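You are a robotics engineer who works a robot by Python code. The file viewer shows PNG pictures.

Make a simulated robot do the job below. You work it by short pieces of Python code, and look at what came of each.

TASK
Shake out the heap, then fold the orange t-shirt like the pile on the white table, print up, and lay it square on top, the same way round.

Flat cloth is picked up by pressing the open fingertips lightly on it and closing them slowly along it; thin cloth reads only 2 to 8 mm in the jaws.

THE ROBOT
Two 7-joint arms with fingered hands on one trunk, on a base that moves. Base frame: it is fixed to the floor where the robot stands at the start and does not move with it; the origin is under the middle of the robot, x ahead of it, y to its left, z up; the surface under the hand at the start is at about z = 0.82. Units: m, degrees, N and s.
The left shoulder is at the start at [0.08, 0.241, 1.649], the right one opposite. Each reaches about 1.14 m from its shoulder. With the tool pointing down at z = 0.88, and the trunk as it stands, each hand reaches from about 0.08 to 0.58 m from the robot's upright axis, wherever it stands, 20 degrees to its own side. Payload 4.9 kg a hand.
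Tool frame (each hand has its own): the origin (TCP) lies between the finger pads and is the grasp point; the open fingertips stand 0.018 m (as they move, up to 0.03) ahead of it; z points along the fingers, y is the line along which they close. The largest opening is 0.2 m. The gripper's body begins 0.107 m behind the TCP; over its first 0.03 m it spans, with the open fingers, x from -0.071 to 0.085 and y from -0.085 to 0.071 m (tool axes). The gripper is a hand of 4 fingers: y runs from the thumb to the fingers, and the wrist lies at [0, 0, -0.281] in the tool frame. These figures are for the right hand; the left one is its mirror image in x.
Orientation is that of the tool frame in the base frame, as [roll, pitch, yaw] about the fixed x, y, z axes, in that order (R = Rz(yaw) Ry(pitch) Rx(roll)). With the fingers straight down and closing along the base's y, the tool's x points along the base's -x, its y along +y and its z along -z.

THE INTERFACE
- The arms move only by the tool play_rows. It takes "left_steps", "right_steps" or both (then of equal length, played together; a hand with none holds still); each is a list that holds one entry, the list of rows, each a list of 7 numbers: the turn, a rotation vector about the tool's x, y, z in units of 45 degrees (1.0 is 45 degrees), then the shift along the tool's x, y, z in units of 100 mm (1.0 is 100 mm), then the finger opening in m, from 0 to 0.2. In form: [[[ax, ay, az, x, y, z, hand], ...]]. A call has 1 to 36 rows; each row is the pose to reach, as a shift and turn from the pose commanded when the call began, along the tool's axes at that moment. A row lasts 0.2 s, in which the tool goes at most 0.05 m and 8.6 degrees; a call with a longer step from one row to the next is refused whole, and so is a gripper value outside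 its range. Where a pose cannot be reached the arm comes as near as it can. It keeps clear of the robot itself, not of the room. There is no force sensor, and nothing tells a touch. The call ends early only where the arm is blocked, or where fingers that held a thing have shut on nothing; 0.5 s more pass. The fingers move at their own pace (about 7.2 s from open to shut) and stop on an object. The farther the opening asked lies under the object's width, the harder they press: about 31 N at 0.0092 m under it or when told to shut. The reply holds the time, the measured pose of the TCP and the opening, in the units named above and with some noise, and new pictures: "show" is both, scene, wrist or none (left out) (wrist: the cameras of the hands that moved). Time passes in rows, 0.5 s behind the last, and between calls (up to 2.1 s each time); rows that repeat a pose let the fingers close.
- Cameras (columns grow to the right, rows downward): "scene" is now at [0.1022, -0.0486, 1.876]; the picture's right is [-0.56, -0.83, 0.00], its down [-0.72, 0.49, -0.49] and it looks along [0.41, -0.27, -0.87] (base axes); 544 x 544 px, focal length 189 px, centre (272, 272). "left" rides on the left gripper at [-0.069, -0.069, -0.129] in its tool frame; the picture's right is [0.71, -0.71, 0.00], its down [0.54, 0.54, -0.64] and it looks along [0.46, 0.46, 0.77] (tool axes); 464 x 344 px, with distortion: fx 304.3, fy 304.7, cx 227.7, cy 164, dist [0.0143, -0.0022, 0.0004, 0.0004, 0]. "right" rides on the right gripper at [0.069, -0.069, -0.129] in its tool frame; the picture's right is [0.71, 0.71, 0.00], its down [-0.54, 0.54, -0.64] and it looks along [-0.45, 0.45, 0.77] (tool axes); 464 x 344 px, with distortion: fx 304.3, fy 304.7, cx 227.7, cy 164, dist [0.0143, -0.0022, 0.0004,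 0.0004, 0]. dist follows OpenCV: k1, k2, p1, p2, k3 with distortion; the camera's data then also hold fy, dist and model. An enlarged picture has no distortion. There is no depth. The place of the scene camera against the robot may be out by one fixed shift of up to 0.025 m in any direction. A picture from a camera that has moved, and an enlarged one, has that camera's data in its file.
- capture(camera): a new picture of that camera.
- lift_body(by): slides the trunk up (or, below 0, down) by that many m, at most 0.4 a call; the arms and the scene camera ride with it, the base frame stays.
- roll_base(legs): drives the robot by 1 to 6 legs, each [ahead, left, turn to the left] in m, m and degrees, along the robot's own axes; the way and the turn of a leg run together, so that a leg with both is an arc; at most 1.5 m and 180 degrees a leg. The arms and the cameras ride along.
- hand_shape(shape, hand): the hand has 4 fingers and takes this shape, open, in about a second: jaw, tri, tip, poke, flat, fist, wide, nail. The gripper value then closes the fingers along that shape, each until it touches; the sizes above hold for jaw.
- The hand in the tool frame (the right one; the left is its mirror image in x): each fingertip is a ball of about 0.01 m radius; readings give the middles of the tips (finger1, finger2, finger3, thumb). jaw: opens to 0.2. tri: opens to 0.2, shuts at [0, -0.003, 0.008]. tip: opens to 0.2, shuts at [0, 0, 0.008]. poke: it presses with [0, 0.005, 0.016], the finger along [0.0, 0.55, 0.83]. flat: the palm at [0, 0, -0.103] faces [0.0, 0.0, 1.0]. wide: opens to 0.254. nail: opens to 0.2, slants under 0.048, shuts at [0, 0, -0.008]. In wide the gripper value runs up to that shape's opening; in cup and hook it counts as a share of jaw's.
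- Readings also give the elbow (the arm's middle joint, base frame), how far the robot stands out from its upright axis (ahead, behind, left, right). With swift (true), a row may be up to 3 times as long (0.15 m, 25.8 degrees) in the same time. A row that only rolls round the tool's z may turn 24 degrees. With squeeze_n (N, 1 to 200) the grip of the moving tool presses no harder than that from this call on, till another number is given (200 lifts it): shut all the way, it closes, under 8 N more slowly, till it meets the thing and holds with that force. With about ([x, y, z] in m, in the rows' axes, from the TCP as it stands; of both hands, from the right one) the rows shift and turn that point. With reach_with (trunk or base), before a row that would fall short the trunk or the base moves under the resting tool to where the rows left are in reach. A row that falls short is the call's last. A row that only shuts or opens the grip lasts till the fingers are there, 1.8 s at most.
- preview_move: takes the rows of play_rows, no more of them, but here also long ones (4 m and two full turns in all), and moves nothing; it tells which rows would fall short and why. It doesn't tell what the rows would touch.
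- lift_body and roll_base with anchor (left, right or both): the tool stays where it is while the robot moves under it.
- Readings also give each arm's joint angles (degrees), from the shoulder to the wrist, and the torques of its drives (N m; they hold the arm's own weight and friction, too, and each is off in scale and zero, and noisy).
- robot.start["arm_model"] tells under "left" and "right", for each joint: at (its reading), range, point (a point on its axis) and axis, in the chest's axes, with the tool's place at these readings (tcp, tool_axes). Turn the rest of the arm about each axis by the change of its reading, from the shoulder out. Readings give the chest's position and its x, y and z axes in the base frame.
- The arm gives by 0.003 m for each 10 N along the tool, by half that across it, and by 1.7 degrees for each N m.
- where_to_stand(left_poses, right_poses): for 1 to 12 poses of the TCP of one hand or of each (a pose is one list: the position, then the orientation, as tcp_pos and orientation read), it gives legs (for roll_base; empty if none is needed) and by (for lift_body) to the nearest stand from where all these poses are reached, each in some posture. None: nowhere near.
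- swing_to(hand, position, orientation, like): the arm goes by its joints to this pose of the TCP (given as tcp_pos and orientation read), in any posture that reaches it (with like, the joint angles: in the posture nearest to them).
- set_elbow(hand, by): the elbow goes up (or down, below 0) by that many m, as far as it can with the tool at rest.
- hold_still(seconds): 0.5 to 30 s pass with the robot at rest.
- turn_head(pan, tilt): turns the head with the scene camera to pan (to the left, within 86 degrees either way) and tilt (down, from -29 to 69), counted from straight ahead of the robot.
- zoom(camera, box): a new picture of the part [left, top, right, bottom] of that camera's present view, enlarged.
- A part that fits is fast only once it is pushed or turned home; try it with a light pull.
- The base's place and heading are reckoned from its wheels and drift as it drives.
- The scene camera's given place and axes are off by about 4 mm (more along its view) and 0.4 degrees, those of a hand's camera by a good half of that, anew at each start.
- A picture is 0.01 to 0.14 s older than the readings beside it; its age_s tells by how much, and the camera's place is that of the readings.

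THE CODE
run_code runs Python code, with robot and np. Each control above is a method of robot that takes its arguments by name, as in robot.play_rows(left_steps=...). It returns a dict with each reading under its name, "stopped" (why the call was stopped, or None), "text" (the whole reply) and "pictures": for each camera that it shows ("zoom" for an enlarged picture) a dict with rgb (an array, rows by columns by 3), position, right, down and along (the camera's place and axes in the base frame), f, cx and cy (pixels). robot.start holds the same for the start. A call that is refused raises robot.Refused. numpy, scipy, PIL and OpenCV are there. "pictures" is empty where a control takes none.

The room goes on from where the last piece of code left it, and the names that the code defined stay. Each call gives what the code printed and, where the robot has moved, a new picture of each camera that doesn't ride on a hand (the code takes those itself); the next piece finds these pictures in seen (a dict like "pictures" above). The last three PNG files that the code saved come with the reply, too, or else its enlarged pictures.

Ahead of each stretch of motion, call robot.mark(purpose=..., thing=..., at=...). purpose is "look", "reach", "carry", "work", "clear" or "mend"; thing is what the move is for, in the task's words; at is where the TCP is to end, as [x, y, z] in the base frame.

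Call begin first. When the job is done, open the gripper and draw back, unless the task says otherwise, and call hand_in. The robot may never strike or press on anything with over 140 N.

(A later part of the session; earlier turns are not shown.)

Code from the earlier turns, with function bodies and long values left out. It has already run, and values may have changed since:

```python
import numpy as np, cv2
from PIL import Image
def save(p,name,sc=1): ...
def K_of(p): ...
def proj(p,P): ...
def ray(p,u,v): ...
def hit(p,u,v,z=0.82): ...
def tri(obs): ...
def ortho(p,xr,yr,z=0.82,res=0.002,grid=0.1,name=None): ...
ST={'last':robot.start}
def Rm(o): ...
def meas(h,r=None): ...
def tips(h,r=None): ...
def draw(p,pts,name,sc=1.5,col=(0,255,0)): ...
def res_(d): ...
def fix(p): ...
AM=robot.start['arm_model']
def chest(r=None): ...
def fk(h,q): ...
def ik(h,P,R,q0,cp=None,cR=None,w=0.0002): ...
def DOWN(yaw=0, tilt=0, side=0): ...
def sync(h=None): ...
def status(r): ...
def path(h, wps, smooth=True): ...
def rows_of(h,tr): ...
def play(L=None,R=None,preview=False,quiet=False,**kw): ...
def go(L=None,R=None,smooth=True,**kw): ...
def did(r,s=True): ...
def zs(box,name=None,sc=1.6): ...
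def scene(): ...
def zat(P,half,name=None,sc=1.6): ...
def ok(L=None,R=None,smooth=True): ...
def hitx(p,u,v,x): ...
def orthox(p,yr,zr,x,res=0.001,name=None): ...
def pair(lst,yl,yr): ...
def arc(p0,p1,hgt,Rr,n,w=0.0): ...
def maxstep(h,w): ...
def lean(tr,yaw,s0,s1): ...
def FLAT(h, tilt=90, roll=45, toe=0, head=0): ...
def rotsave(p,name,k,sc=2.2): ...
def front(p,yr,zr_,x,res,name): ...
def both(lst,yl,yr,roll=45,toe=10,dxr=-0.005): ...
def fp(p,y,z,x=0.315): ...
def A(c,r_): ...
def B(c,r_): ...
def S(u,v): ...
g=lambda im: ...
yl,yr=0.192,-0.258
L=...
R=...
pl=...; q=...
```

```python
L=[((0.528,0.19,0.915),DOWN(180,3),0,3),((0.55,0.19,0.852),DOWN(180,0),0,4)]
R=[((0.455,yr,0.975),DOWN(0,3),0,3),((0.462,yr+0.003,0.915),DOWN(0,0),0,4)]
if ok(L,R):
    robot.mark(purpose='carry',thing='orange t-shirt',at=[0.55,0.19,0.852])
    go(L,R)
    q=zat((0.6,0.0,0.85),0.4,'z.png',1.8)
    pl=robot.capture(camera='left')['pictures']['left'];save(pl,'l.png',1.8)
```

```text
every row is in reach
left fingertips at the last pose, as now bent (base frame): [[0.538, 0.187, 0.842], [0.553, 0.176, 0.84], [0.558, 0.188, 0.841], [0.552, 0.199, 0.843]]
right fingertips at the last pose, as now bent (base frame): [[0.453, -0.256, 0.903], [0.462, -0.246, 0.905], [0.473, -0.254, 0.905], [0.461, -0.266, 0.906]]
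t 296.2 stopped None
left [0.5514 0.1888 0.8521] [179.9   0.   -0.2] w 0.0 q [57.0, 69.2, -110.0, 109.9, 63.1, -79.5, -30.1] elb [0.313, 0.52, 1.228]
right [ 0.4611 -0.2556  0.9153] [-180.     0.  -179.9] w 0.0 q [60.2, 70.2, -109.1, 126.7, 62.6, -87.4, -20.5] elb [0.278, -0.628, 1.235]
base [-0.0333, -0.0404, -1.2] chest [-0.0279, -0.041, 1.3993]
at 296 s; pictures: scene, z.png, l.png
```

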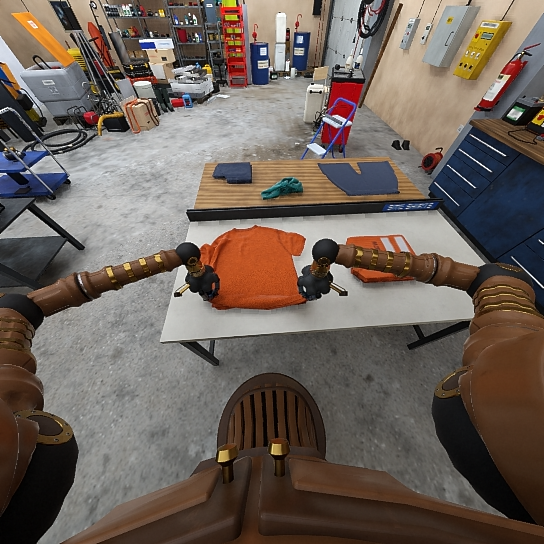

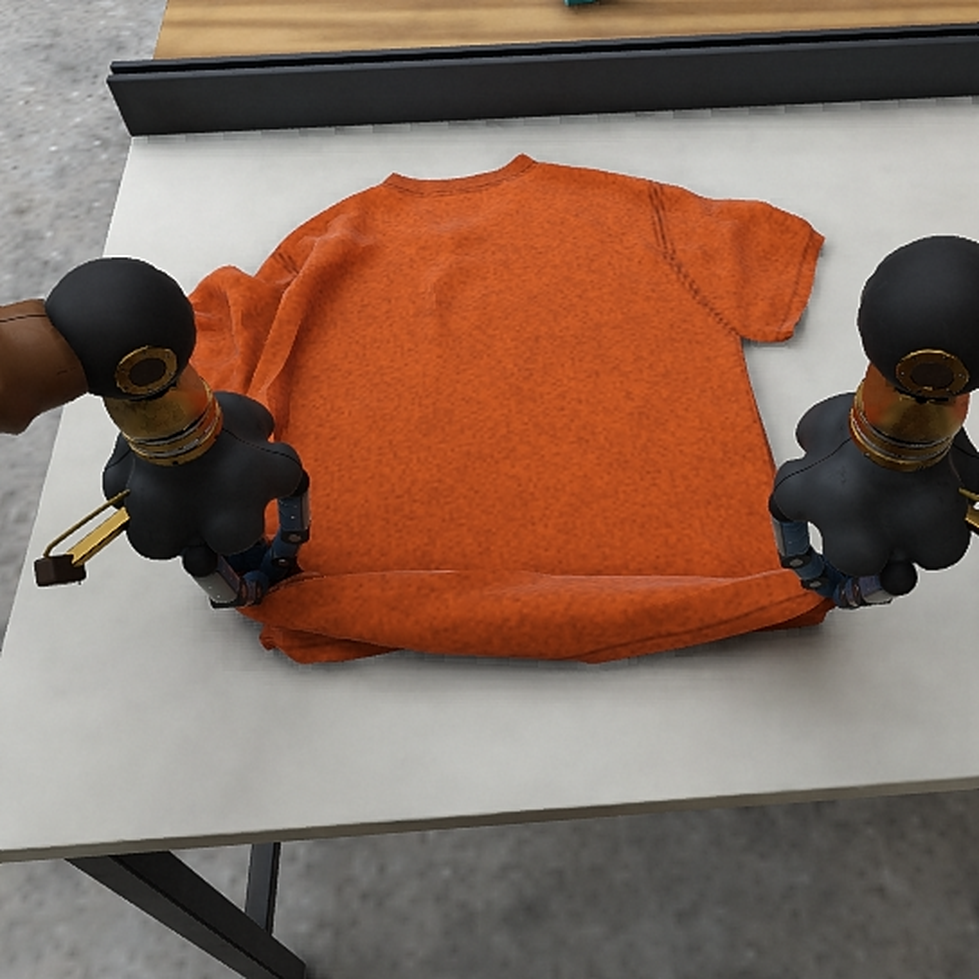

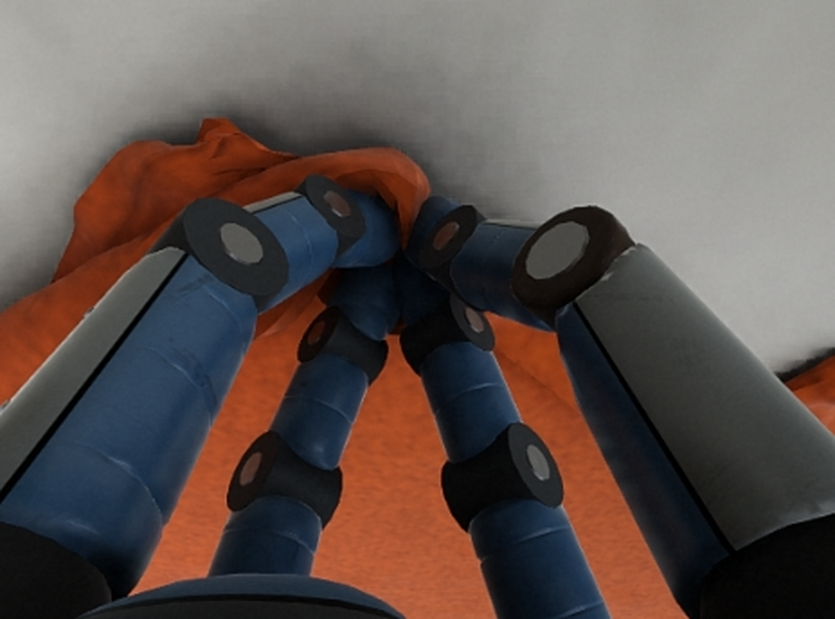

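```python
q2=zat((0.5,0.13,0.83),0.11,'z.png',1.8)
zl=robot.zoom(camera='left',box=[20,30,240,195])['pictures']['zoom'];save(zl,'l.png',2)
print(tri([(q,265/1.8,645/1.8),(pl,212/1.8,120/1.8)]),tri([(q,303/1.8,662/1.8),(pl,135/1.8,143/1.8)]))
print(tips('left'))
```

```text
(array([0.48699684, 0.17710578, 0.83495351]), [np.float64(0.00063206088998713), np.float64(0.0006320608899870086)]) (array([0.47454243, 0.14968345, 0.82582371]), [np.float64(0.0003158898973599792), np.float64(0.00031588989735984363)])
[[0.5374941  0.18713283 0.84310298]
 [0.55295489 0.17587374 0.84022253]
 [0.5576964  0.18775812 0.84070176]
 [0.55113625 0.19918439 0.84258186]]
at 296 s; pictures: z.png, l.png
```

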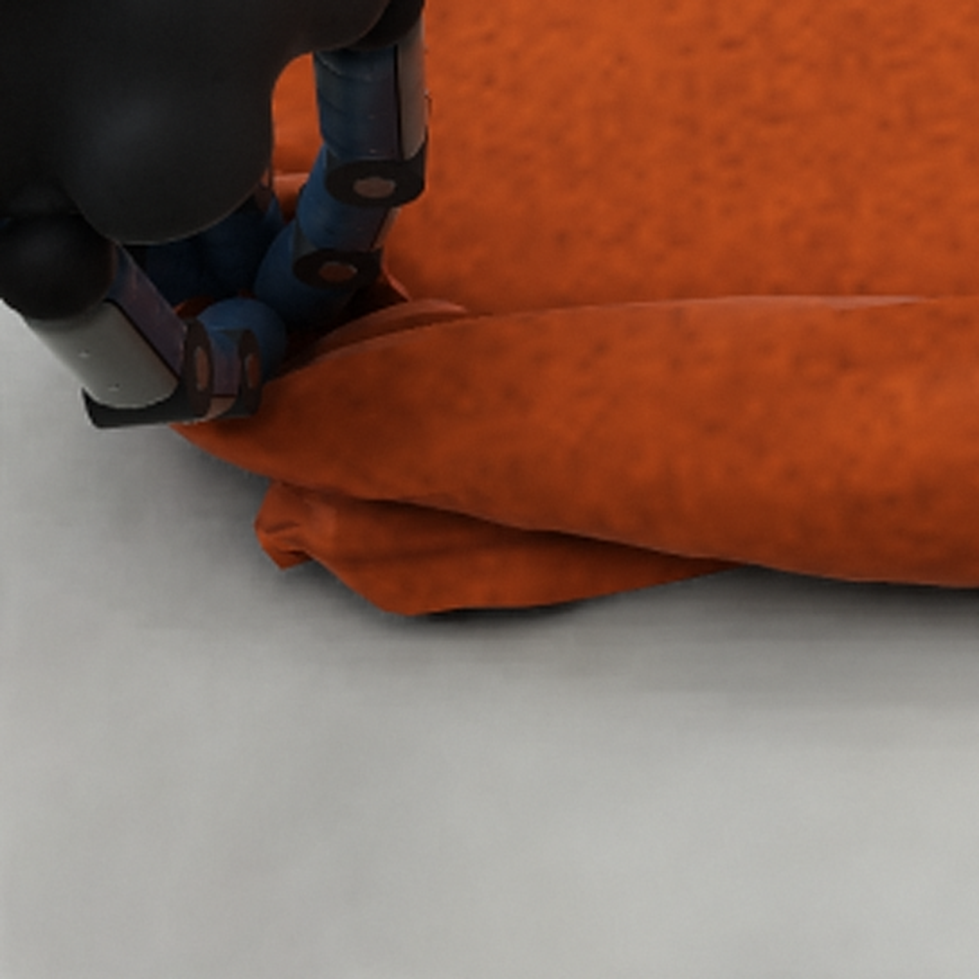

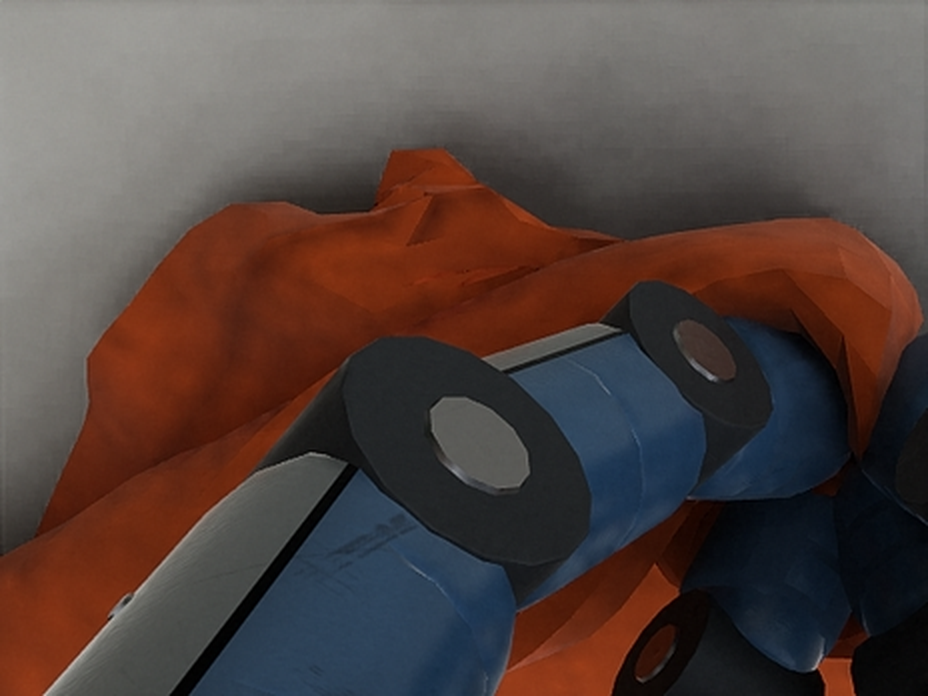

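```python
L=[((0.588,0.187,0.848),None,0,4),(None,None,0.04,3),((0.575,0.19,0.91),DOWN(180,0),0.04,3),((0.485,0.17,0.905),DOWN(180,0),0.04,4)]
R=[((0.492,yr+0.003,0.89),None,0,4)]
if ok(L,R):
    robot.mark(purpose='mend',thing='orange t-shirt',at=[0.485,0.17,0.905])
    go(L,R)
    q2=zat((0.52,0.1,0.83),0.18,'z.png',1.8)
    pl=robot.capture(camera='left')['pictures']['left'];save(pl,'l.png',1.8)
```

```text
every row is in reach
left fingertips at the last pose, as now bent (base frame): [[0.473, 0.167, 0.895], [0.488, 0.156, 0.893], [0.493, 0.168, 0.894], [0.487, 0.179, 0.896]]
right fingertips at the last pose, as now bent (base frame): [[0.483, -0.256, 0.878], [0.492, -0.246, 0.88], [0.503, -0.254, 0.88], [0.491, -0.266, 0.881]]
t 300.4 stopped None
left [0.4868 0.169  0.905 ] [180.   -0.2  -0.2] w 0.041 q [59.9, 71.4, -109.8, 123.5, 63.2, -84.5, -21.1] elb [0.3, 0.538, 1.244]
right [ 0.4911 -0.2557  0.8907] [-1.800e+02  1.000e-01 -1.799e+02] w 0.0 q [58.1, 68.9, -109.2, 120.6, 61.8, -85.3, -23.7] elb [0.288, -0.616, 1.226]
base [-0.0333, -0.0404, -1.2] chest [-0.0279, -0.0408, 1.3999]
at 300 s; pictures: scene, z.png, l.png
```

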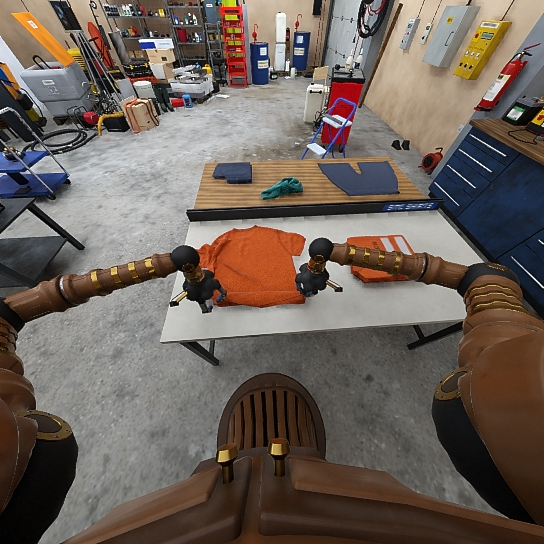

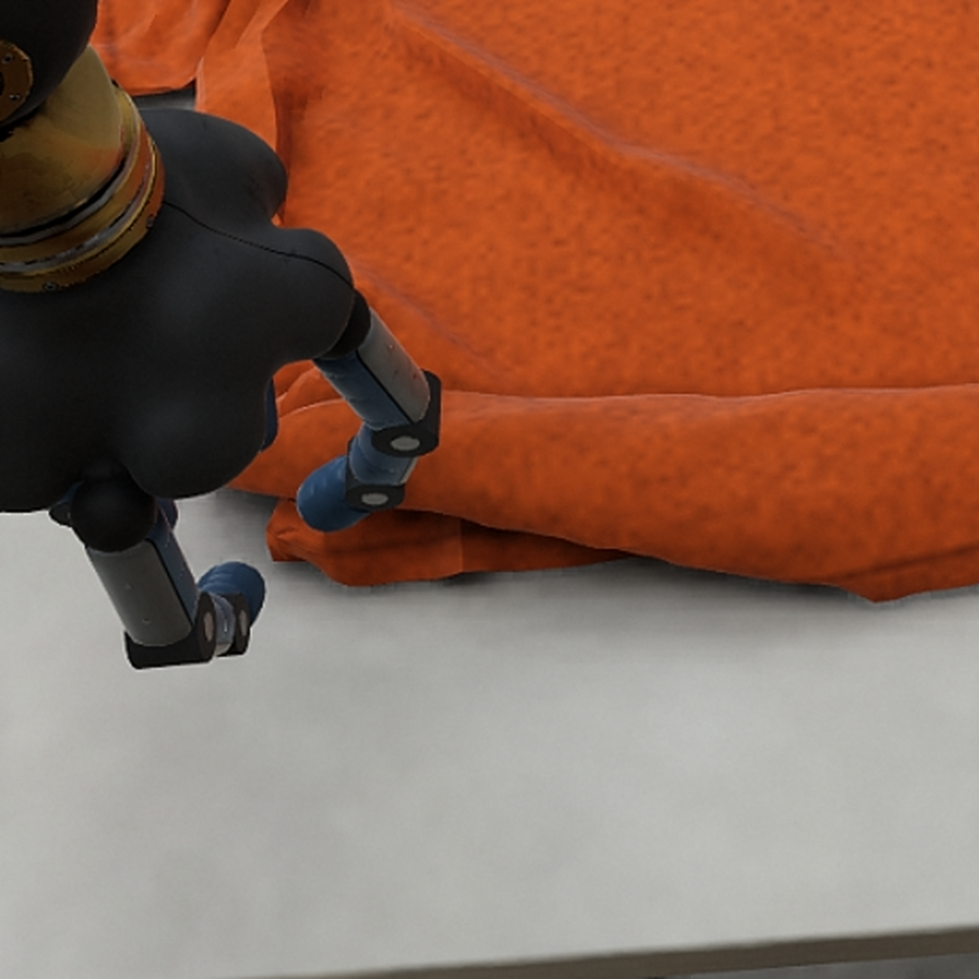

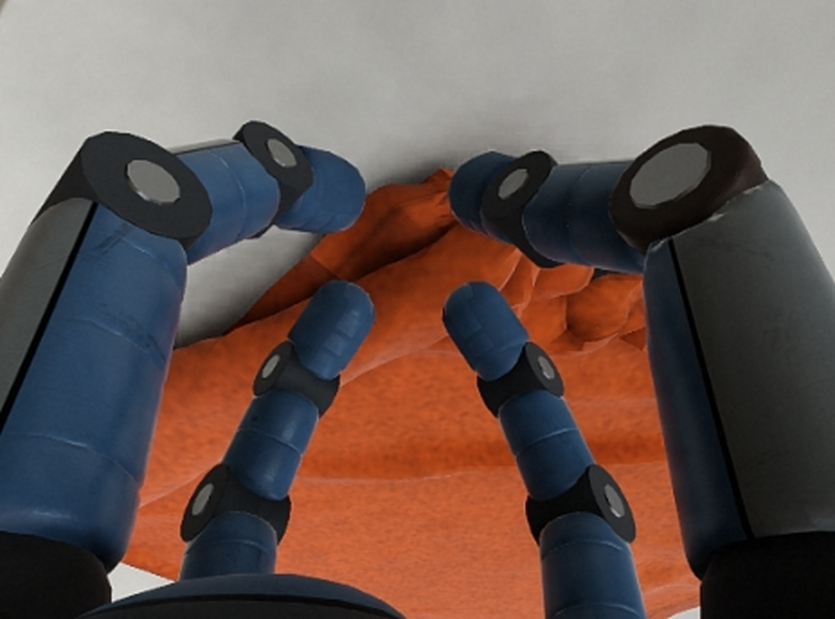

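```python
zl=robot.zoom(camera='left',box=[120,50,360,230])['pictures']['zoom'];save(zl,'l.png',2)
print(tri([(q2,273/1.8,558/1.8),(pl,443/1.8,170/1.8)]),tri([(q2,347/1.8,585/1.8),(pl,378/1.8,190/1.8)]),tri([(q2,462/1.8,572/1.8),(pl,313/1.8,252/1.8)]))
a=ortho(pl,(0.42,0.62),(0.05,0.27),z=0.83,res=0.0004,grid=0.02);b=ortho(q2,(0.42,0.62),(0.05,0.27),z=0.83,res=0.0004,grid=0.02)
Image.fromarray(np.hstack([a,b])).save('o.png')
```

```text
(array([0.50084276, 0.17408384, 0.83102913]), [np.float64(0.000722939625414179), np.float64(0.0007229396254140138)]) (array([0.48912088, 0.14749312, 0.82801619]), [np.float64(0.000981214448774365), np.float64(0.0009812144487743905)]) (array([0.48813827, 0.10545448, 0.83215796]), [np.float64(0.0011108971354874973), np.float64(0.001110897135487509)])
at 300 s; pictures: l.png, o.png
```

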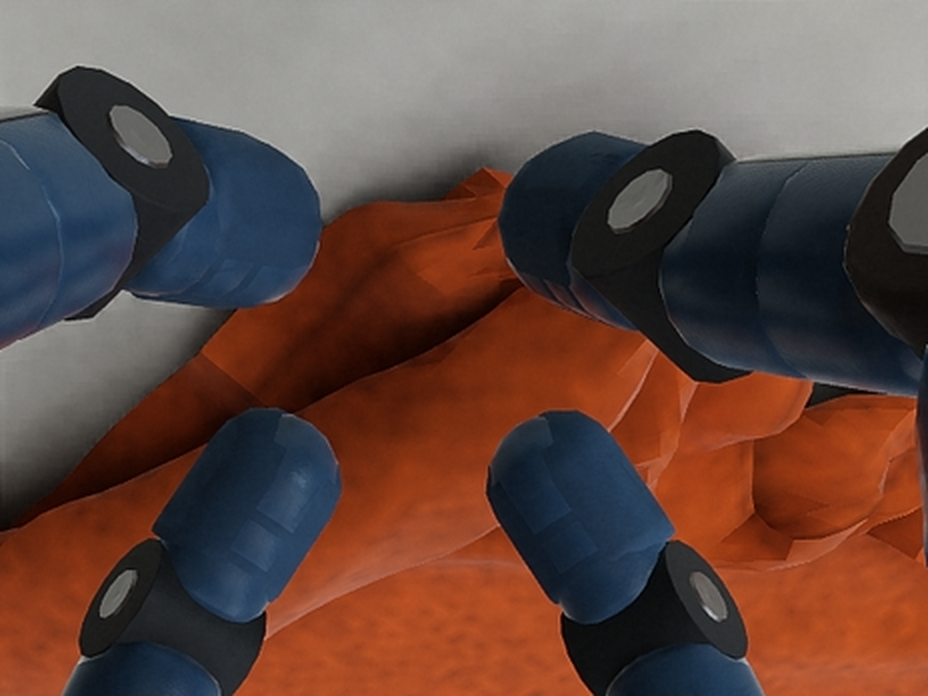

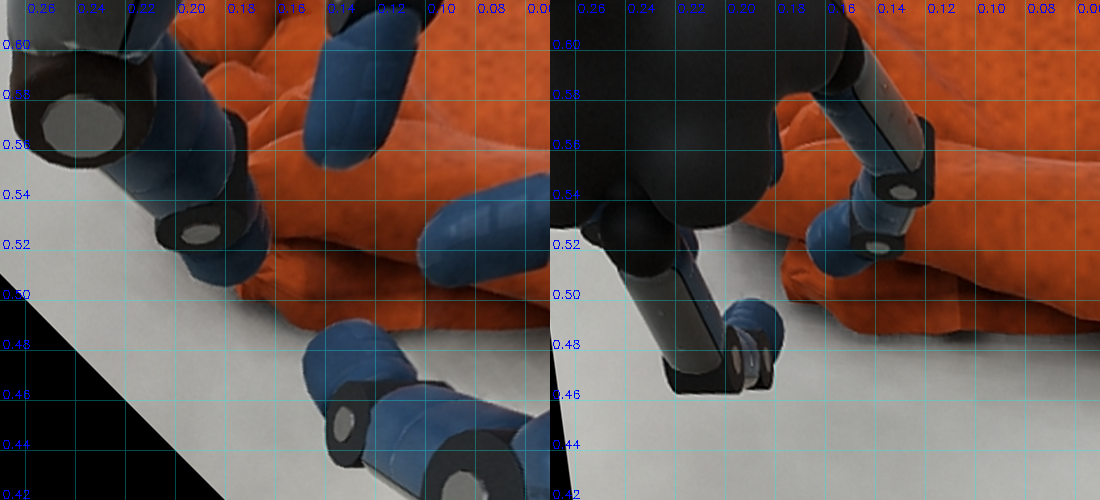

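```python
Y=135
L=[((0.483,0.159,0.862),DOWN(Y,0),0.04,6),((0.494,0.157,0.840),None,0.04,3),(None,None,0.0,3),((0.47,0.165,0.885),None,0.0,4)]
if ok(L):
    robot.mark(purpose='reach',thing='orange t-shirt',at=[0.494,0.157,0.84])
    go(L)
    q2=zat((0.52,0.0,0.83),0.3,'z.png',1.8)
    pl=robot.capture(camera='left')['pictures']['left'];save(pl,'l.png',1.8)
```

```text
every row is in reach
left fingertips at the last pose, as now bent (base frame): [[0.45, 0.185, 0.877], [0.45, 0.143, 0.877], [0.493, 0.143, 0.877], [0.493, 0.185, 0.877]]
t 306.4 stopped None
left [0.4712 0.1644 0.8854] [ 1.80e+02  1.00e-01 -4.49e+01] w 0.0 q [56.7, 77.7, -116.5, 124.1, 64.0, -76.1, -60.3] elb [0.324, 0.536, 1.285]
right [ 0.491  -0.2557  0.8909] [-1.800e+02  1.000e-01 -1.799e+02] w 0.0 q [58.1, 68.9, -109.1, 120.8, 61.9, -85.4, -23.7] elb [0.288, -0.617, 1.225]
base [-0.0333, -0.0404, -1.2] chest [-0.028, -0.0408, 1.3986]
at 307 s; pictures: scene, z.png, l.png
```

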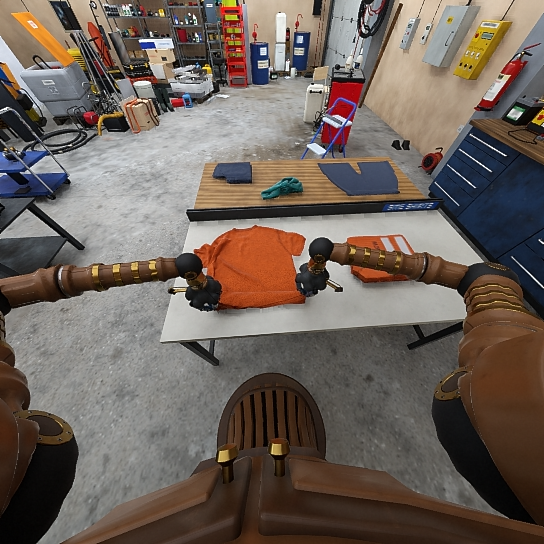

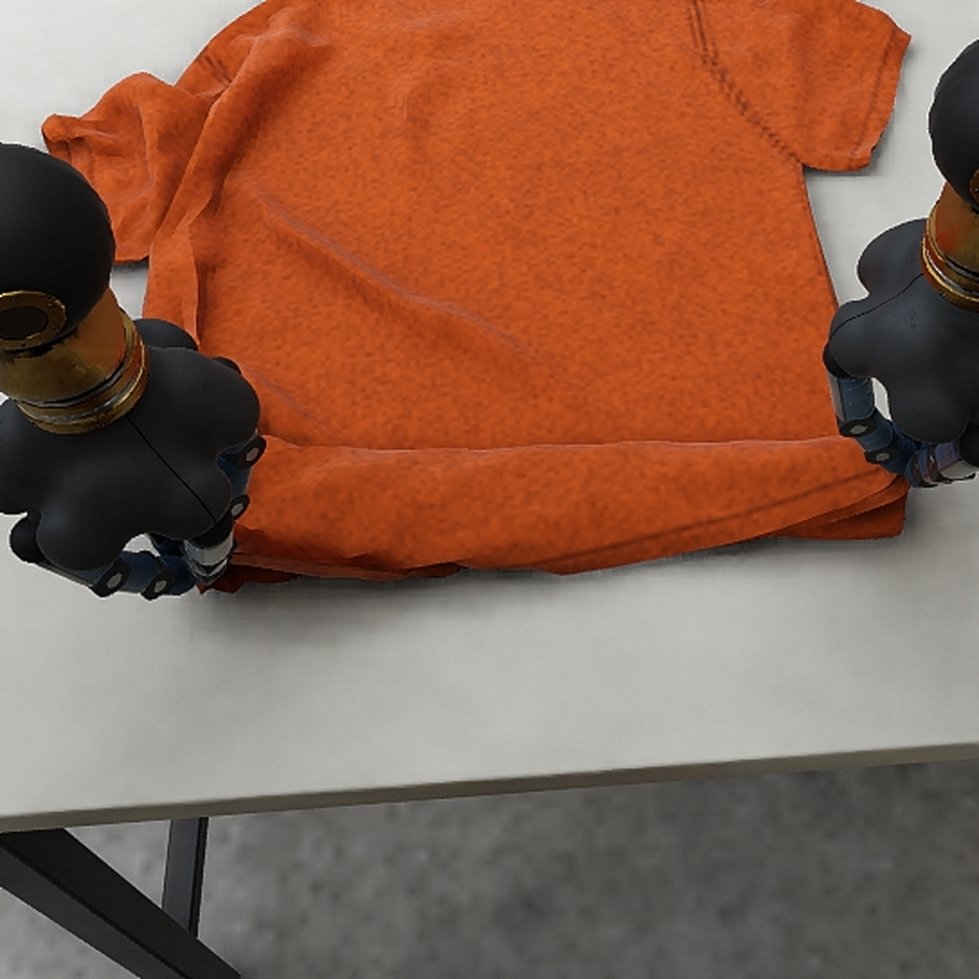

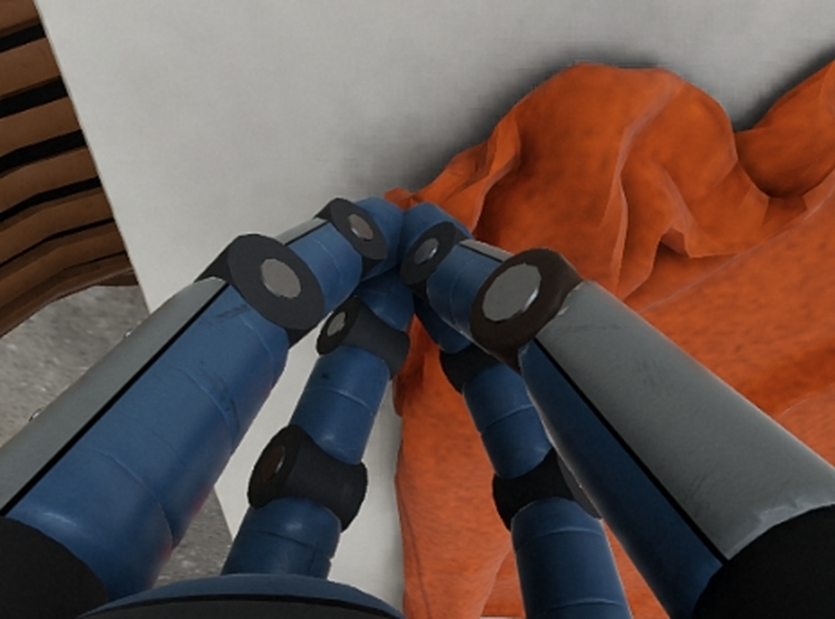

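```python
L=[((0.41,0.175,0.905),DOWN(145,0),0,4),((0.36,0.178,0.885),DOWN(150,0),0,4),((0.355,0.178,0.848),None,0,3)]
R=[((0.43,-0.26,0.905),None,0,4),((0.382,-0.262,0.885),None,0,4),((0.375,-0.262,0.848),None,0,3)]
if ok(L,R):
    robot.mark(purpose='work',thing='orange t-shirt',at=[0.355,0.178,0.848])
    go(L,R)
    q=zat((0.68,-0.03,0.83),0.48,'z.png',1.8)
    ortho(q,(0.28,1.12),(-0.48,0.42),z=0.825,res=0.001,name='o.png')
```

```text
every row is in reach
left fingertips at the last pose, as now bent (base frame): [[0.347, 0.181, 0.835], [0.354, 0.169, 0.835], [0.367, 0.173, 0.84], [0.36, 0.183, 0.836]]
right fingertips at the last pose, as now bent (base frame): [[0.366, -0.263, 0.836], [0.375, -0.254, 0.838], [0.386, -0.261, 0.838], [0.374, -0.273, 0.839]]
t 309.4 stopped None
left [0.3565 0.1776 0.848 ] [-1.798e+02  1.000e-01 -3.020e+01] w 0.0 q [66.1, 72.4, -128.3, 135.2, 49.5, -78.5, -39.7] elb [0.256, 0.565, 1.24]
right [ 0.3736 -0.263   0.8486] [-1.800e+02  1.000e-01 -1.799e+02] w 0.0 q [67.5, 66.8, -123.6, 132.4, 50.1, -83.6, -16.7] elb [0.222, -0.644, 1.203]
base [-0.0333, -0.0404, -1.2] chest [-0.0292, -0.0407, 1.3994]
at 309 s; pictures: scene, z.png, o.png
```

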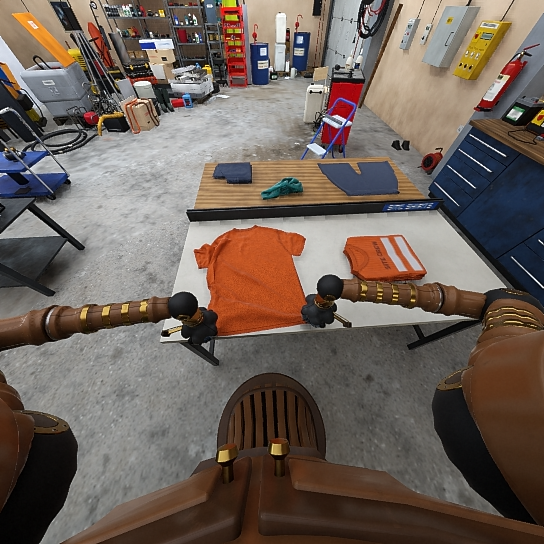

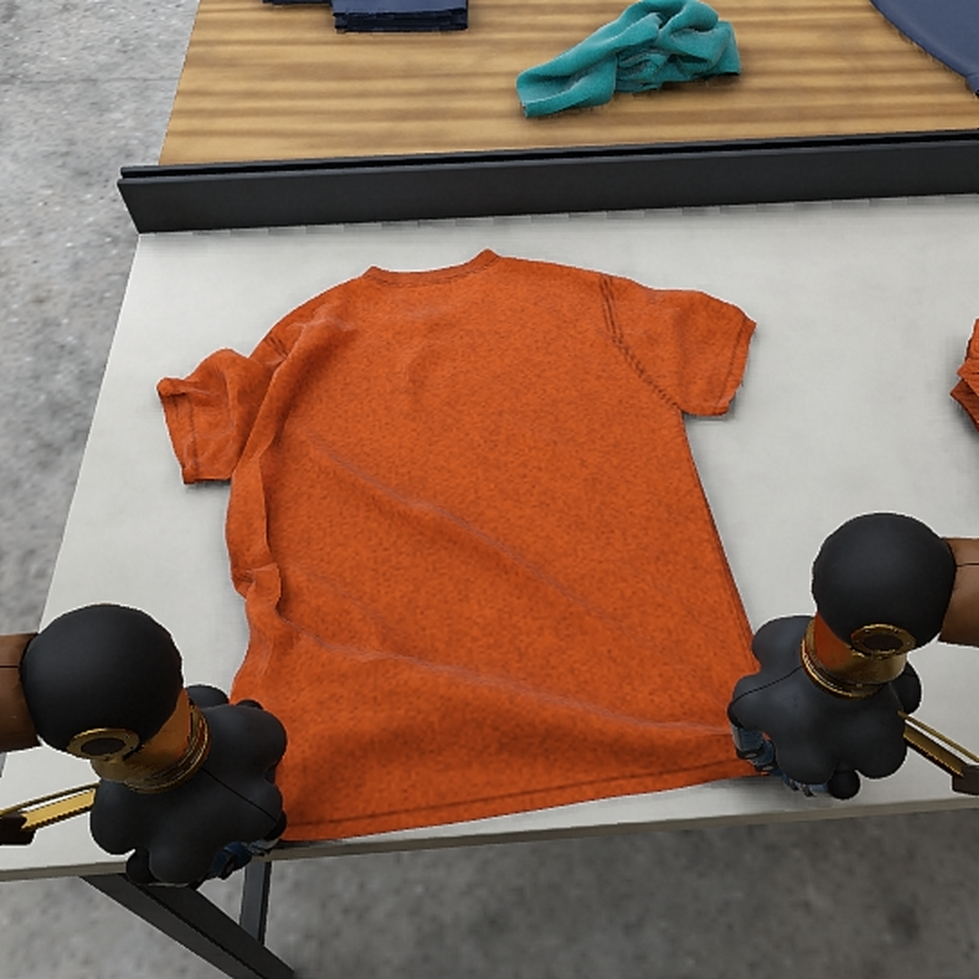

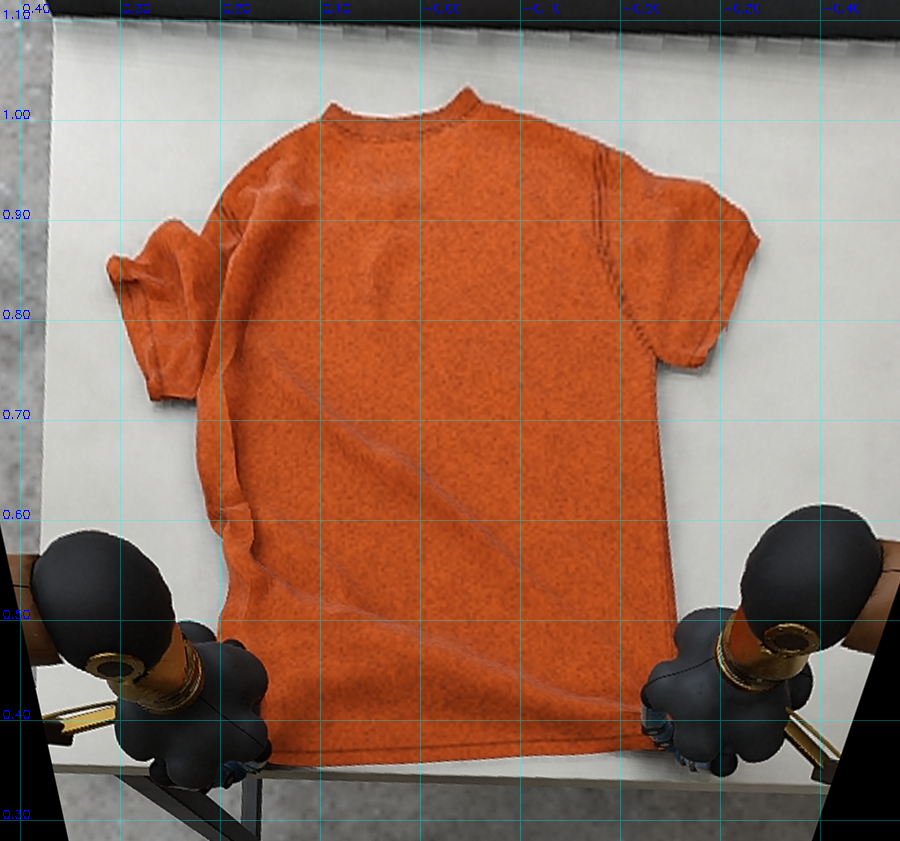

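```python
L=[(None,None,0.04,3),((0.385,0.19,0.915),DOWN(155,0),0.045,3),((0.70,0.285,0.97),DOWN(180,0),0.045,9)]
R=[(None,None,0.04,3),((0.395,-0.25,0.915),None,0.045,3),((0.43,-0.08,0.96),None,0.045,5),((0.36,0.07,0.97),None,0.045,4)]
print(maxstep('left',L),maxstep('right',R))
if ok(L,R) and max(maxstep('left',L),maxstep('right',R))<0.0499:
    robot.mark(purpose='reach',thing='orange t-shirt',at=[0.82,0.285,0.94])
    go(L,R)
    q=zat((0.68,-0.03,0.83),0.48,'z.png',1.8)
    ortho(q,(0.28,1.12),(-0.48,0.42),z=0.825,res=0.001,name='o.png')
```

```text
0.053983584922444774 0.04714757069366041
every row is in reach
left fingertips at the last pose, as now bent (base frame): [[0.692, 0.282, 0.958], [0.704, 0.276, 0.958], [0.712, 0.285, 0.964], [0.702, 0.29, 0.959]]
right fingertips at the last pose, as now bent (base frame): [[0.351, 0.069, 0.958], [0.36, 0.078, 0.96], [0.371, 0.071, 0.96], [0.359, 0.059, 0.961]]
at 310 s; pictures: scene
```

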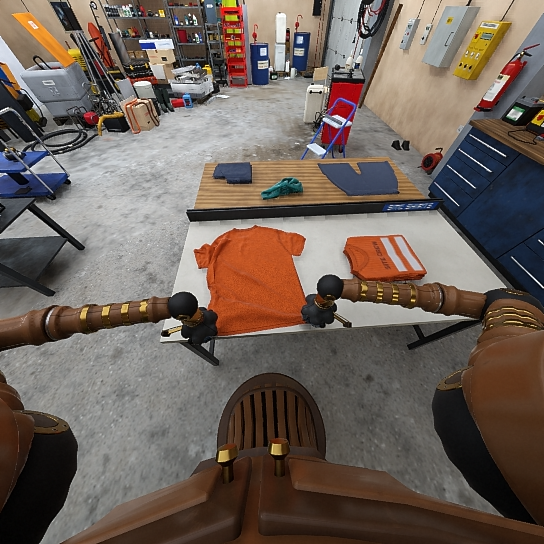

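```python
def pose(P,Rr): return list(map(float,P))+list(map(float,Rr.as_euler('xyz',degrees=True)))
r=robot.where_to_stand(left_poses=[pose((0.84,0.295,0.841),DOWN(180,0)),pose((0.885,0.36,0.86),DOWN(180,0)),pose((0.88,-0.08,0.86),DOWN(180,0,-28))],right_poses=[pose((0.39,0.18,0.841),DOWN(0,0)),pose((0.39,0.05,0.86),DOWN(0,0,-28))])
print(r['text'])
```

```text
legs: [[0.225, 0.0, 0.0]]
by: 0.0
at 310 s; pictures: scene
```

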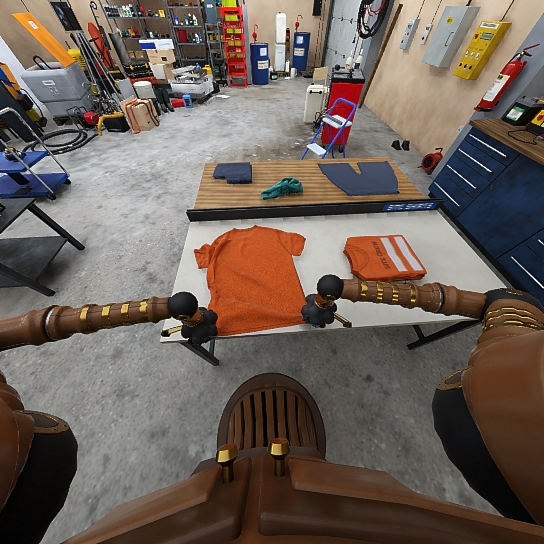

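```python
qL=np.array(ST['last']['left_joint angles'],float);qR=np.array(ST['last']['right_joint angles'],float)
print(AM['left']['range'])
print([ (k,v) for k,v in ST['last'].items() if 'stand' in k or 'out' in k])
for bx,cz in [(0.09,1.37),(0.11,1.35),(0.09,1.32),(0.12,1.30)]:
    cp=np.array([bx+0.005,-0.04,cz]);print(bx,cz)
    for h,P,Rr in [('left',(0.84,0.295,0.841),DOWN(180,0)),('left',(0.885,0.36,0.86),DOWN(180,0)),('left',(0.885,0.36,0.86),DOWN(180,8,8)),('left',(0.88,-0.08,0.86),DOWN(180,0,-28)),('right',(0.39,0.18,0.841),DOWN(0,0)),('right',(0.39,0.05,0.86),DOWN(0,0,-28)),('left',(0.39,-0.25,0.841),DOWN(180,0)),('left',(0.39,-0.07,0.86),DOWN(180,0,28))]:
        q_,e,el=ik(h,P,Rr,qL if h=='left' else qR,cp);print('  ',h,P,e,q_,el)
```

```text
[[-107.0, 107.0], [-66.0, 124.0], [-147.0, 147.0], [2.0, 147.0], [-164.0, 164.0], [-115.0, 115.0], [-172.0, 172.0]]
[("left joints allow a turn about the tool's z of", [160.0, -250.0]), ("right joints allow a turn about the tool's z of", [230.0, -190.0]), ('stands out', [0.48, 0.3, 0.68, 0.68])]
0.09 1.37
   left (0.84, 0.295, 0.841) 0.0 [  47.    73.1 -101.5   78.    75.4  -75.9  -55.5] [0.49  0.488 1.232]
   left (0.885, 0.36, 0.86) 0.0 [ 45.1  74.6 -98.6  65.7  79.1 -76.3 -66.9] [0.502 0.48  1.246]
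   left (0.885, 0.36, 0.86) 0.0 [  47.7   76.8 -104.2   76.8   68.2  -71.5  -54.8] [0.491 0.497 1.258]
   left (0.88, -0.08, 0.86) 0.0 [ 20.8  65.  -87.5  64.1  88.4 -63.  -52.3] [0.564 0.31  1.184]
   right (0.39, 0.18, 0.841) 0.0 [ -4.1  54.7 -97.4 109.3  54.5 -95.   24.1] [ 0.528 -0.211  1.109]
   right (0.39, 0.05, 0.86) 0.0 [  -5.6   60.2 -102.6  108.    71.5 -113.    29.9] [ 0.548 -0.2    1.142]
   left (0.39, -0.25, 0.841) 0.0 [ -3.4  54.  -97.4 109.8  54.  -95.8  23.7] [0.525 0.142 1.104]
   left (0.39, -0.07, 0.86) 0.0 [   1.9   60.6 -107.3  115.2   70.6 -113.    30.9] [0.555 0.178 1.141]
0.11 1.35
   left (0.84, 0.295, 0.841) 0.0 [  49.8   74.4 -101.6   83.8   75.3  -77.4  -52.7] [0.497 0.506 1.222]
   left (0.885, 0.36, 0.86) 0.0 [ 48.5  76.  -98.8  72.4  78.9 -77.8 -63.8] [0.507 0.501 1.235]
   left (0.885, 0.36, 0.86) 0.0 [  50.6   78.2 -104.    82.7   68.1  -73.4  -52.5] [0.497 0.515 1.248]
   left (0.88, -0.08, 0.86) 0.0 [ 23.9  65.7 -88.5  71.2  86.9 -63.8 -47.5] [0.58  0.332 1.168]
   right (0.39, 0.18, 0.841) 0.0 [ -5.5  55.5 -96.6 112.1  55.7 -97.   27.5] [ 0.55  -0.202  1.095]
   right (0.39, 0.05, 0.86) 0.0 [  -7.    61.9 -102.3  110.9   74.9 -113.    34.1] [ 0.573 -0.19   1.134]
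   left (0.39, -0.25, 0.841) 0.0 [ -4.9  54.8 -96.6 112.6  55.2 -97.7  27.1] [0.548 0.132 1.09 ]
   left (0.39, -0.07, 0.86) 0.0 [   0.2   62.3 -106.9  118.1   73.9 -113.    35.4] [0.58  0.166 1.133]
0.09 1.32
   left (0.84, 0.295, 0.841) 0.0 [ 48.1  76.3 -99.4  81.6  77.6 -79.2 -54.1] [0.489 0.499 1.208]
   left (0.885, 0.36, 0.86) 0.0 [ 46.4  77.8 -96.9  69.5  80.8 -79.7 -65.3] [0.5   0.492 1.221]
   left (0.885, 0.36, 0.86) 0.0 [  48.8   80.  -101.9   80.3   70.5  -74.9  -54.3] [0.489 0.508 1.234]
   left (0.88, -0.08, 0.86) 0.0 [ 22.2  68.1 -86.6  68.6  89.1 -65.7 -48.7] [0.57  0.324 1.156]
   right (0.39, 0.18, 0.841) 0.0 [ -5.2  59.8 -95.4 112.8  60.2 -96.7  27.6] [ 0.549 -0.202  1.094]
   right (0.39, 0.05, 0.86) 0.0 [  -6.4   65.9 -101.   111.7   78.8 -113.    33.5] [ 0.568 -0.192  1.132]
   left (0.39, -0.25, 0.841) 0.0 [ -4.7  59.8 -95.7 113.2  60.2 -96.9  27.7] [0.55  0.132 1.093]
   left (0.39, -0.07, 0.86) 0.0 [   0.6   66.4 -105.   119.    78.  -112.8   34.8] [0.576 0.168 1.132]
0.12 1.3
   left (0.84, 0.295, 0.841) 0.0 [ 51.8  77.6 -99.6  89.1  77.6 -80.7 -50.6] [0.501 0.521 1.197]
   left (0.885, 0.36, 0.86) 0.0 [ 50.8  79.2 -97.1  77.9  80.7 -81.1 -61.5] [0.508 0.518 1.211]
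   left (0.885, 0.36, 0.86) 0.0 [  52.7   81.4 -101.8   87.8   70.2  -76.9  -51.2] [0.499 0.531 1.225]
   left (0.88, -0.08, 0.86) 0.0 [ 25.9  68.6 -87.7  77.3  87.4 -66.3 -42.9] [0.593 0.35  1.139]
   right (0.39, 0.18, 0.841) 0.0 [ -7.4  60.5 -94.5 116.   61.5 -98.7  32.3] [ 0.579 -0.187  1.079]
   right (0.39, 0.05, 0.86) 0.0 [  -8.6   67.4 -100.6  114.9   82.5 -112.7   39. ] [ 0.599 -0.176  1.123]
   left (0.39, -0.25, 0.841) 0.0 [ -6.9  60.6 -95.  116.4  61.7 -98.6  32.5] [0.58  0.116 1.079]
   left (0.39, -0.07, 0.86) 0.0 [  -2.3   69.4 -105.2  122.3   82.7 -110.7   40.8] [0.612 0.147 1.134]
at 310 s; pictures: none, as the robot has not moved
```

```python
L=[(None,None,0.04,3),((0.385,0.19,0.915),DOWN(155,0),0.045,3),((0.69,0.29,0.96),DOWN(180,0),0.045,11)]
R=[(None,None,0.04,3),((0.395,-0.25,0.915),None,0.045,3),((0.42,-0.08,0.95),None,0.045,5),((0.33,0.09,0.96),None,0.045,6)]
print(maxstep('left',L),maxstep('right',R))
if ok(L,R) and max(maxstep('left',L),maxstep('right',R))<0.0499:
    robot.mark(purpose='reach',thing='orange t-shirt',at=[0.81,0.29,0.93])
    go(L,R)
    did(robot.roll_base(legs=[[0.12,0.005,0]]))
    did(robot.lift_body(by=-0.03))
    q=zat((0.68,-0.03,0.83),0.48,'z.png',1.8)
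    ortho(q,(0.28,1.12),(-0.48,0.42),z=0.825,res=0.001,name='o.png')
    pl=robot.capture(camera='left')['pictures']['left'];save(pl,'l.png',1.8)
```

```text
0.04237142432205934 0.043044122415565655
every row is in reach
left fingertips at the last pose, as now bent (base frame): [[0.681, 0.287, 0.948], [0.693, 0.281, 0.948], [0.702, 0.29, 0.954], [0.691, 0.295, 0.949]]
right fingertips at the last pose, as now bent (base frame): [[0.321, 0.089, 0.948], [0.33, 0.098, 0.95], [0.341, 0.091, 0.95], [0.329, 0.079, 0.951]]
t 315.0 stopped None
left [0.692  0.2893 0.9591] [-180.     0.    -0.2] w 0.0456 q [53.3, 79.5, -98.7, 91.3, 78.9, -81.6, -49.6] elb [0.351, 0.521, 1.311]
right [0.3295 0.0889 0.9603] [-1.800e+02  1.000e-01 -1.799e+02] w 0.0447 q [8.5, 63.3, -95.9, 122.1, 63.9, -99.3, 21.8] elb [0.441, -0.308, 1.195]
base [-0.0333, -0.0404, -1.2] chest [-0.0273, -0.0383, 1.3988]
t 317.0 stopped None
left [0.8142 0.2906 0.9583] [ 1.8e+02  1.0e-01 -3.0e-01] w 0.0456 q [53.2, 79.4, -98.7, 91.3, 78.9, -81.6, -49.6] elb [0.473, 0.523, 1.311]
right [0.4515 0.0912 0.9598] [-1.799e+02  1.000e-01 -1.800e+02] w 0.0447 q [8.5, 63.3, -95.9, 122.0, 63.9, -99.3, 21.7] elb [0.562, -0.306, 1.194]
base [0.0886, -0.0399, -1.2] chest [0.0948, -0.0358, 1.3988]
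t 318.1 stopped None
left [0.813  0.2911 0.9295] [180.    0.   -0.3] w 0.0456 q [53.3, 79.5, -98.6, 91.3, 78.9, -81.7, -49.6] elb [0.472, 0.523, 1.281]
right [0.4505 0.0911 0.9308] [180.    0.2 180. ] w 0.0447 q [8.5, 63.4, -95.8, 122.0, 63.9, -99.4, 21.8] elb [0.562, -0.306, 1.165]
base [0.0886, -0.0398, -1.2] chest [0.0933, -0.036, 1.3686]
at 318 s; pictures: scene, z.png, o.png, l.png
```

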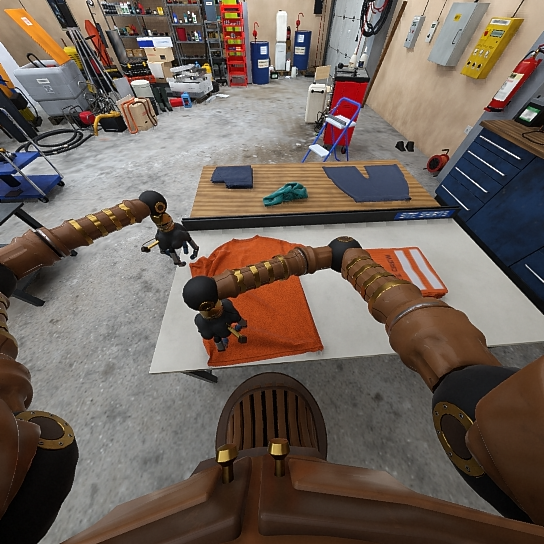

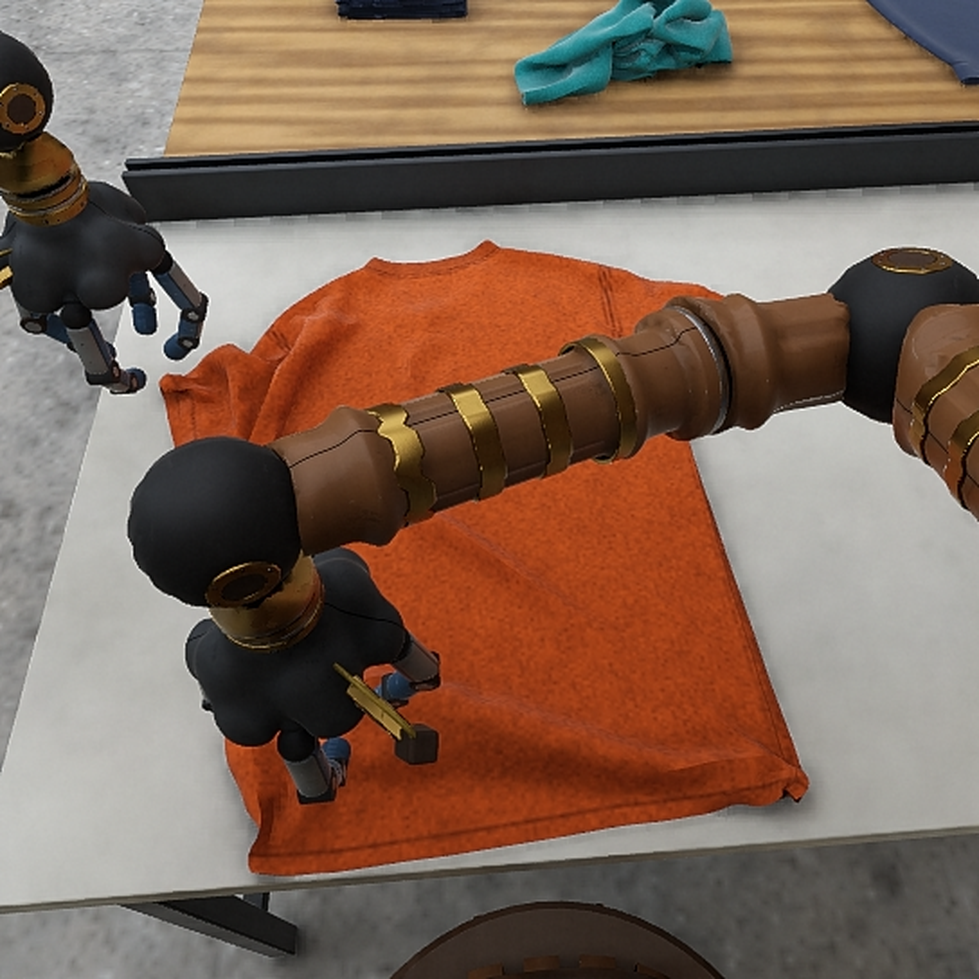

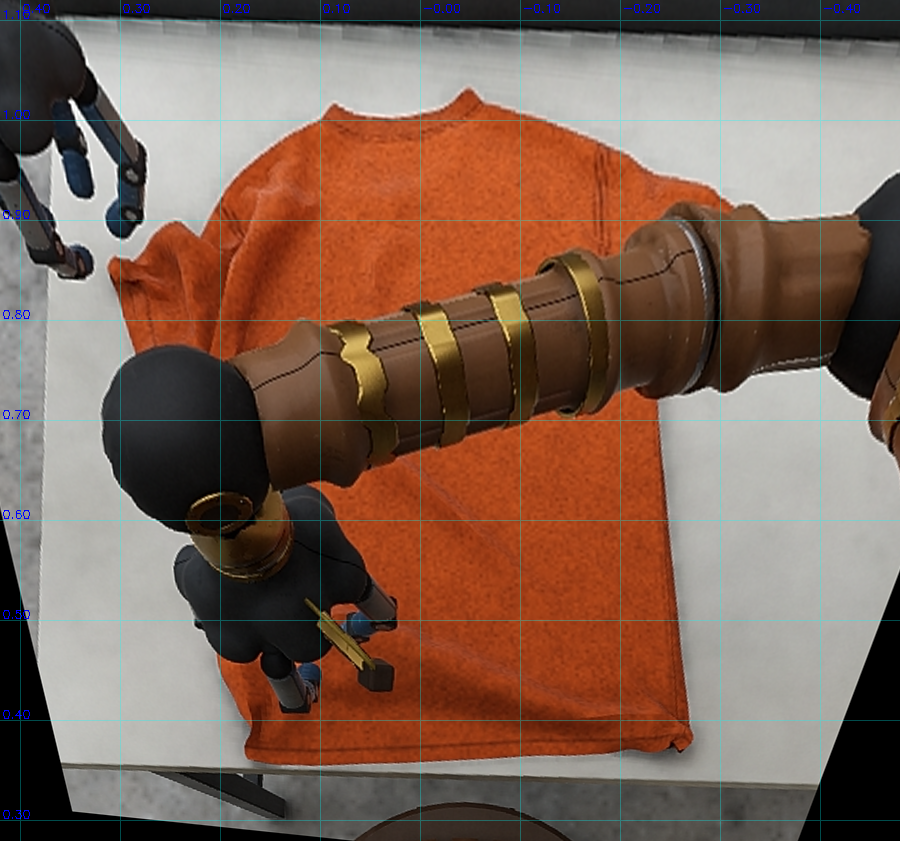

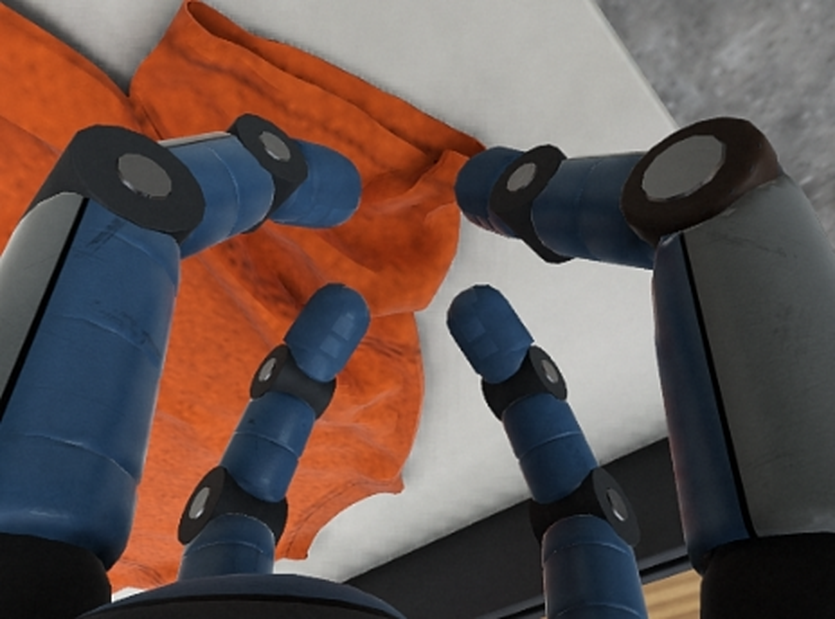

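```python
L=[((0.836,0.289,0.865),DOWN(180,0),0.04,4),((0.838,0.289,0.841),None,0.04,2),(None,None,0.0,3),((0.85,0.31,0.862),None,0.0,3),((0.875,0.352,0.858),None,0.0,4)]
R=[((0.41,0.13,0.925),DOWN(0,0),0.04,6)]
if ok(L,R):
    robot.mark(purpose='work',thing='orange t-shirt',at=[0.875,0.352,0.858])
    go(L,R)
    q=zat((0.68,0.0,0.83),0.48,'z.png',1.8)
    ortho(q,(0.28,1.12),(-0.48,0.42),z=0.825,res=0.001,name='o.png')
    pl=robot.capture(camera='left')['pictures']['left'];pr=robot.capture(camera='right')['pictures']['right']
    Image.fromarray(np.hstack([pl['rgb'],pr['rgb']])).resize((1392,516)).save('l.png')
```

```text
every row is in reach
left fingertips at the last pose, as now bent (base frame): [[0.843, 0.351, 0.85], [0.875, 0.319, 0.85], [0.907, 0.351, 0.85], [0.875, 0.383, 0.85]]
right fingertips at the last pose, as now bent (base frame): [[0.378, 0.13, 0.917], [0.41, 0.162, 0.917], [0.442, 0.13, 0.917], [0.41, 0.098, 0.917]]
t 324.3 stopped None
left [0.8752 0.3511 0.8581] [180.    0.   -0.3] w 0.0 q [48.2, 74.9, -99.1, 71.0, 78.2, -76.6, -63.9] elb [0.494, 0.489, 1.246]
right [0.4103 0.1302 0.9243] [-1.799e+02  1.000e-01  1.800e+02] w 0.0398 q [1.2, 61.6, -94.8, 120.2, 62.5, -100.2, 26.8] elb [0.556, -0.254, 1.153]
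base [0.0886, -0.0398, -1.2] chest [0.0938, -0.0356, 1.3688]
at 324 s; pictures: scene, z.png, o.png, l.png
```

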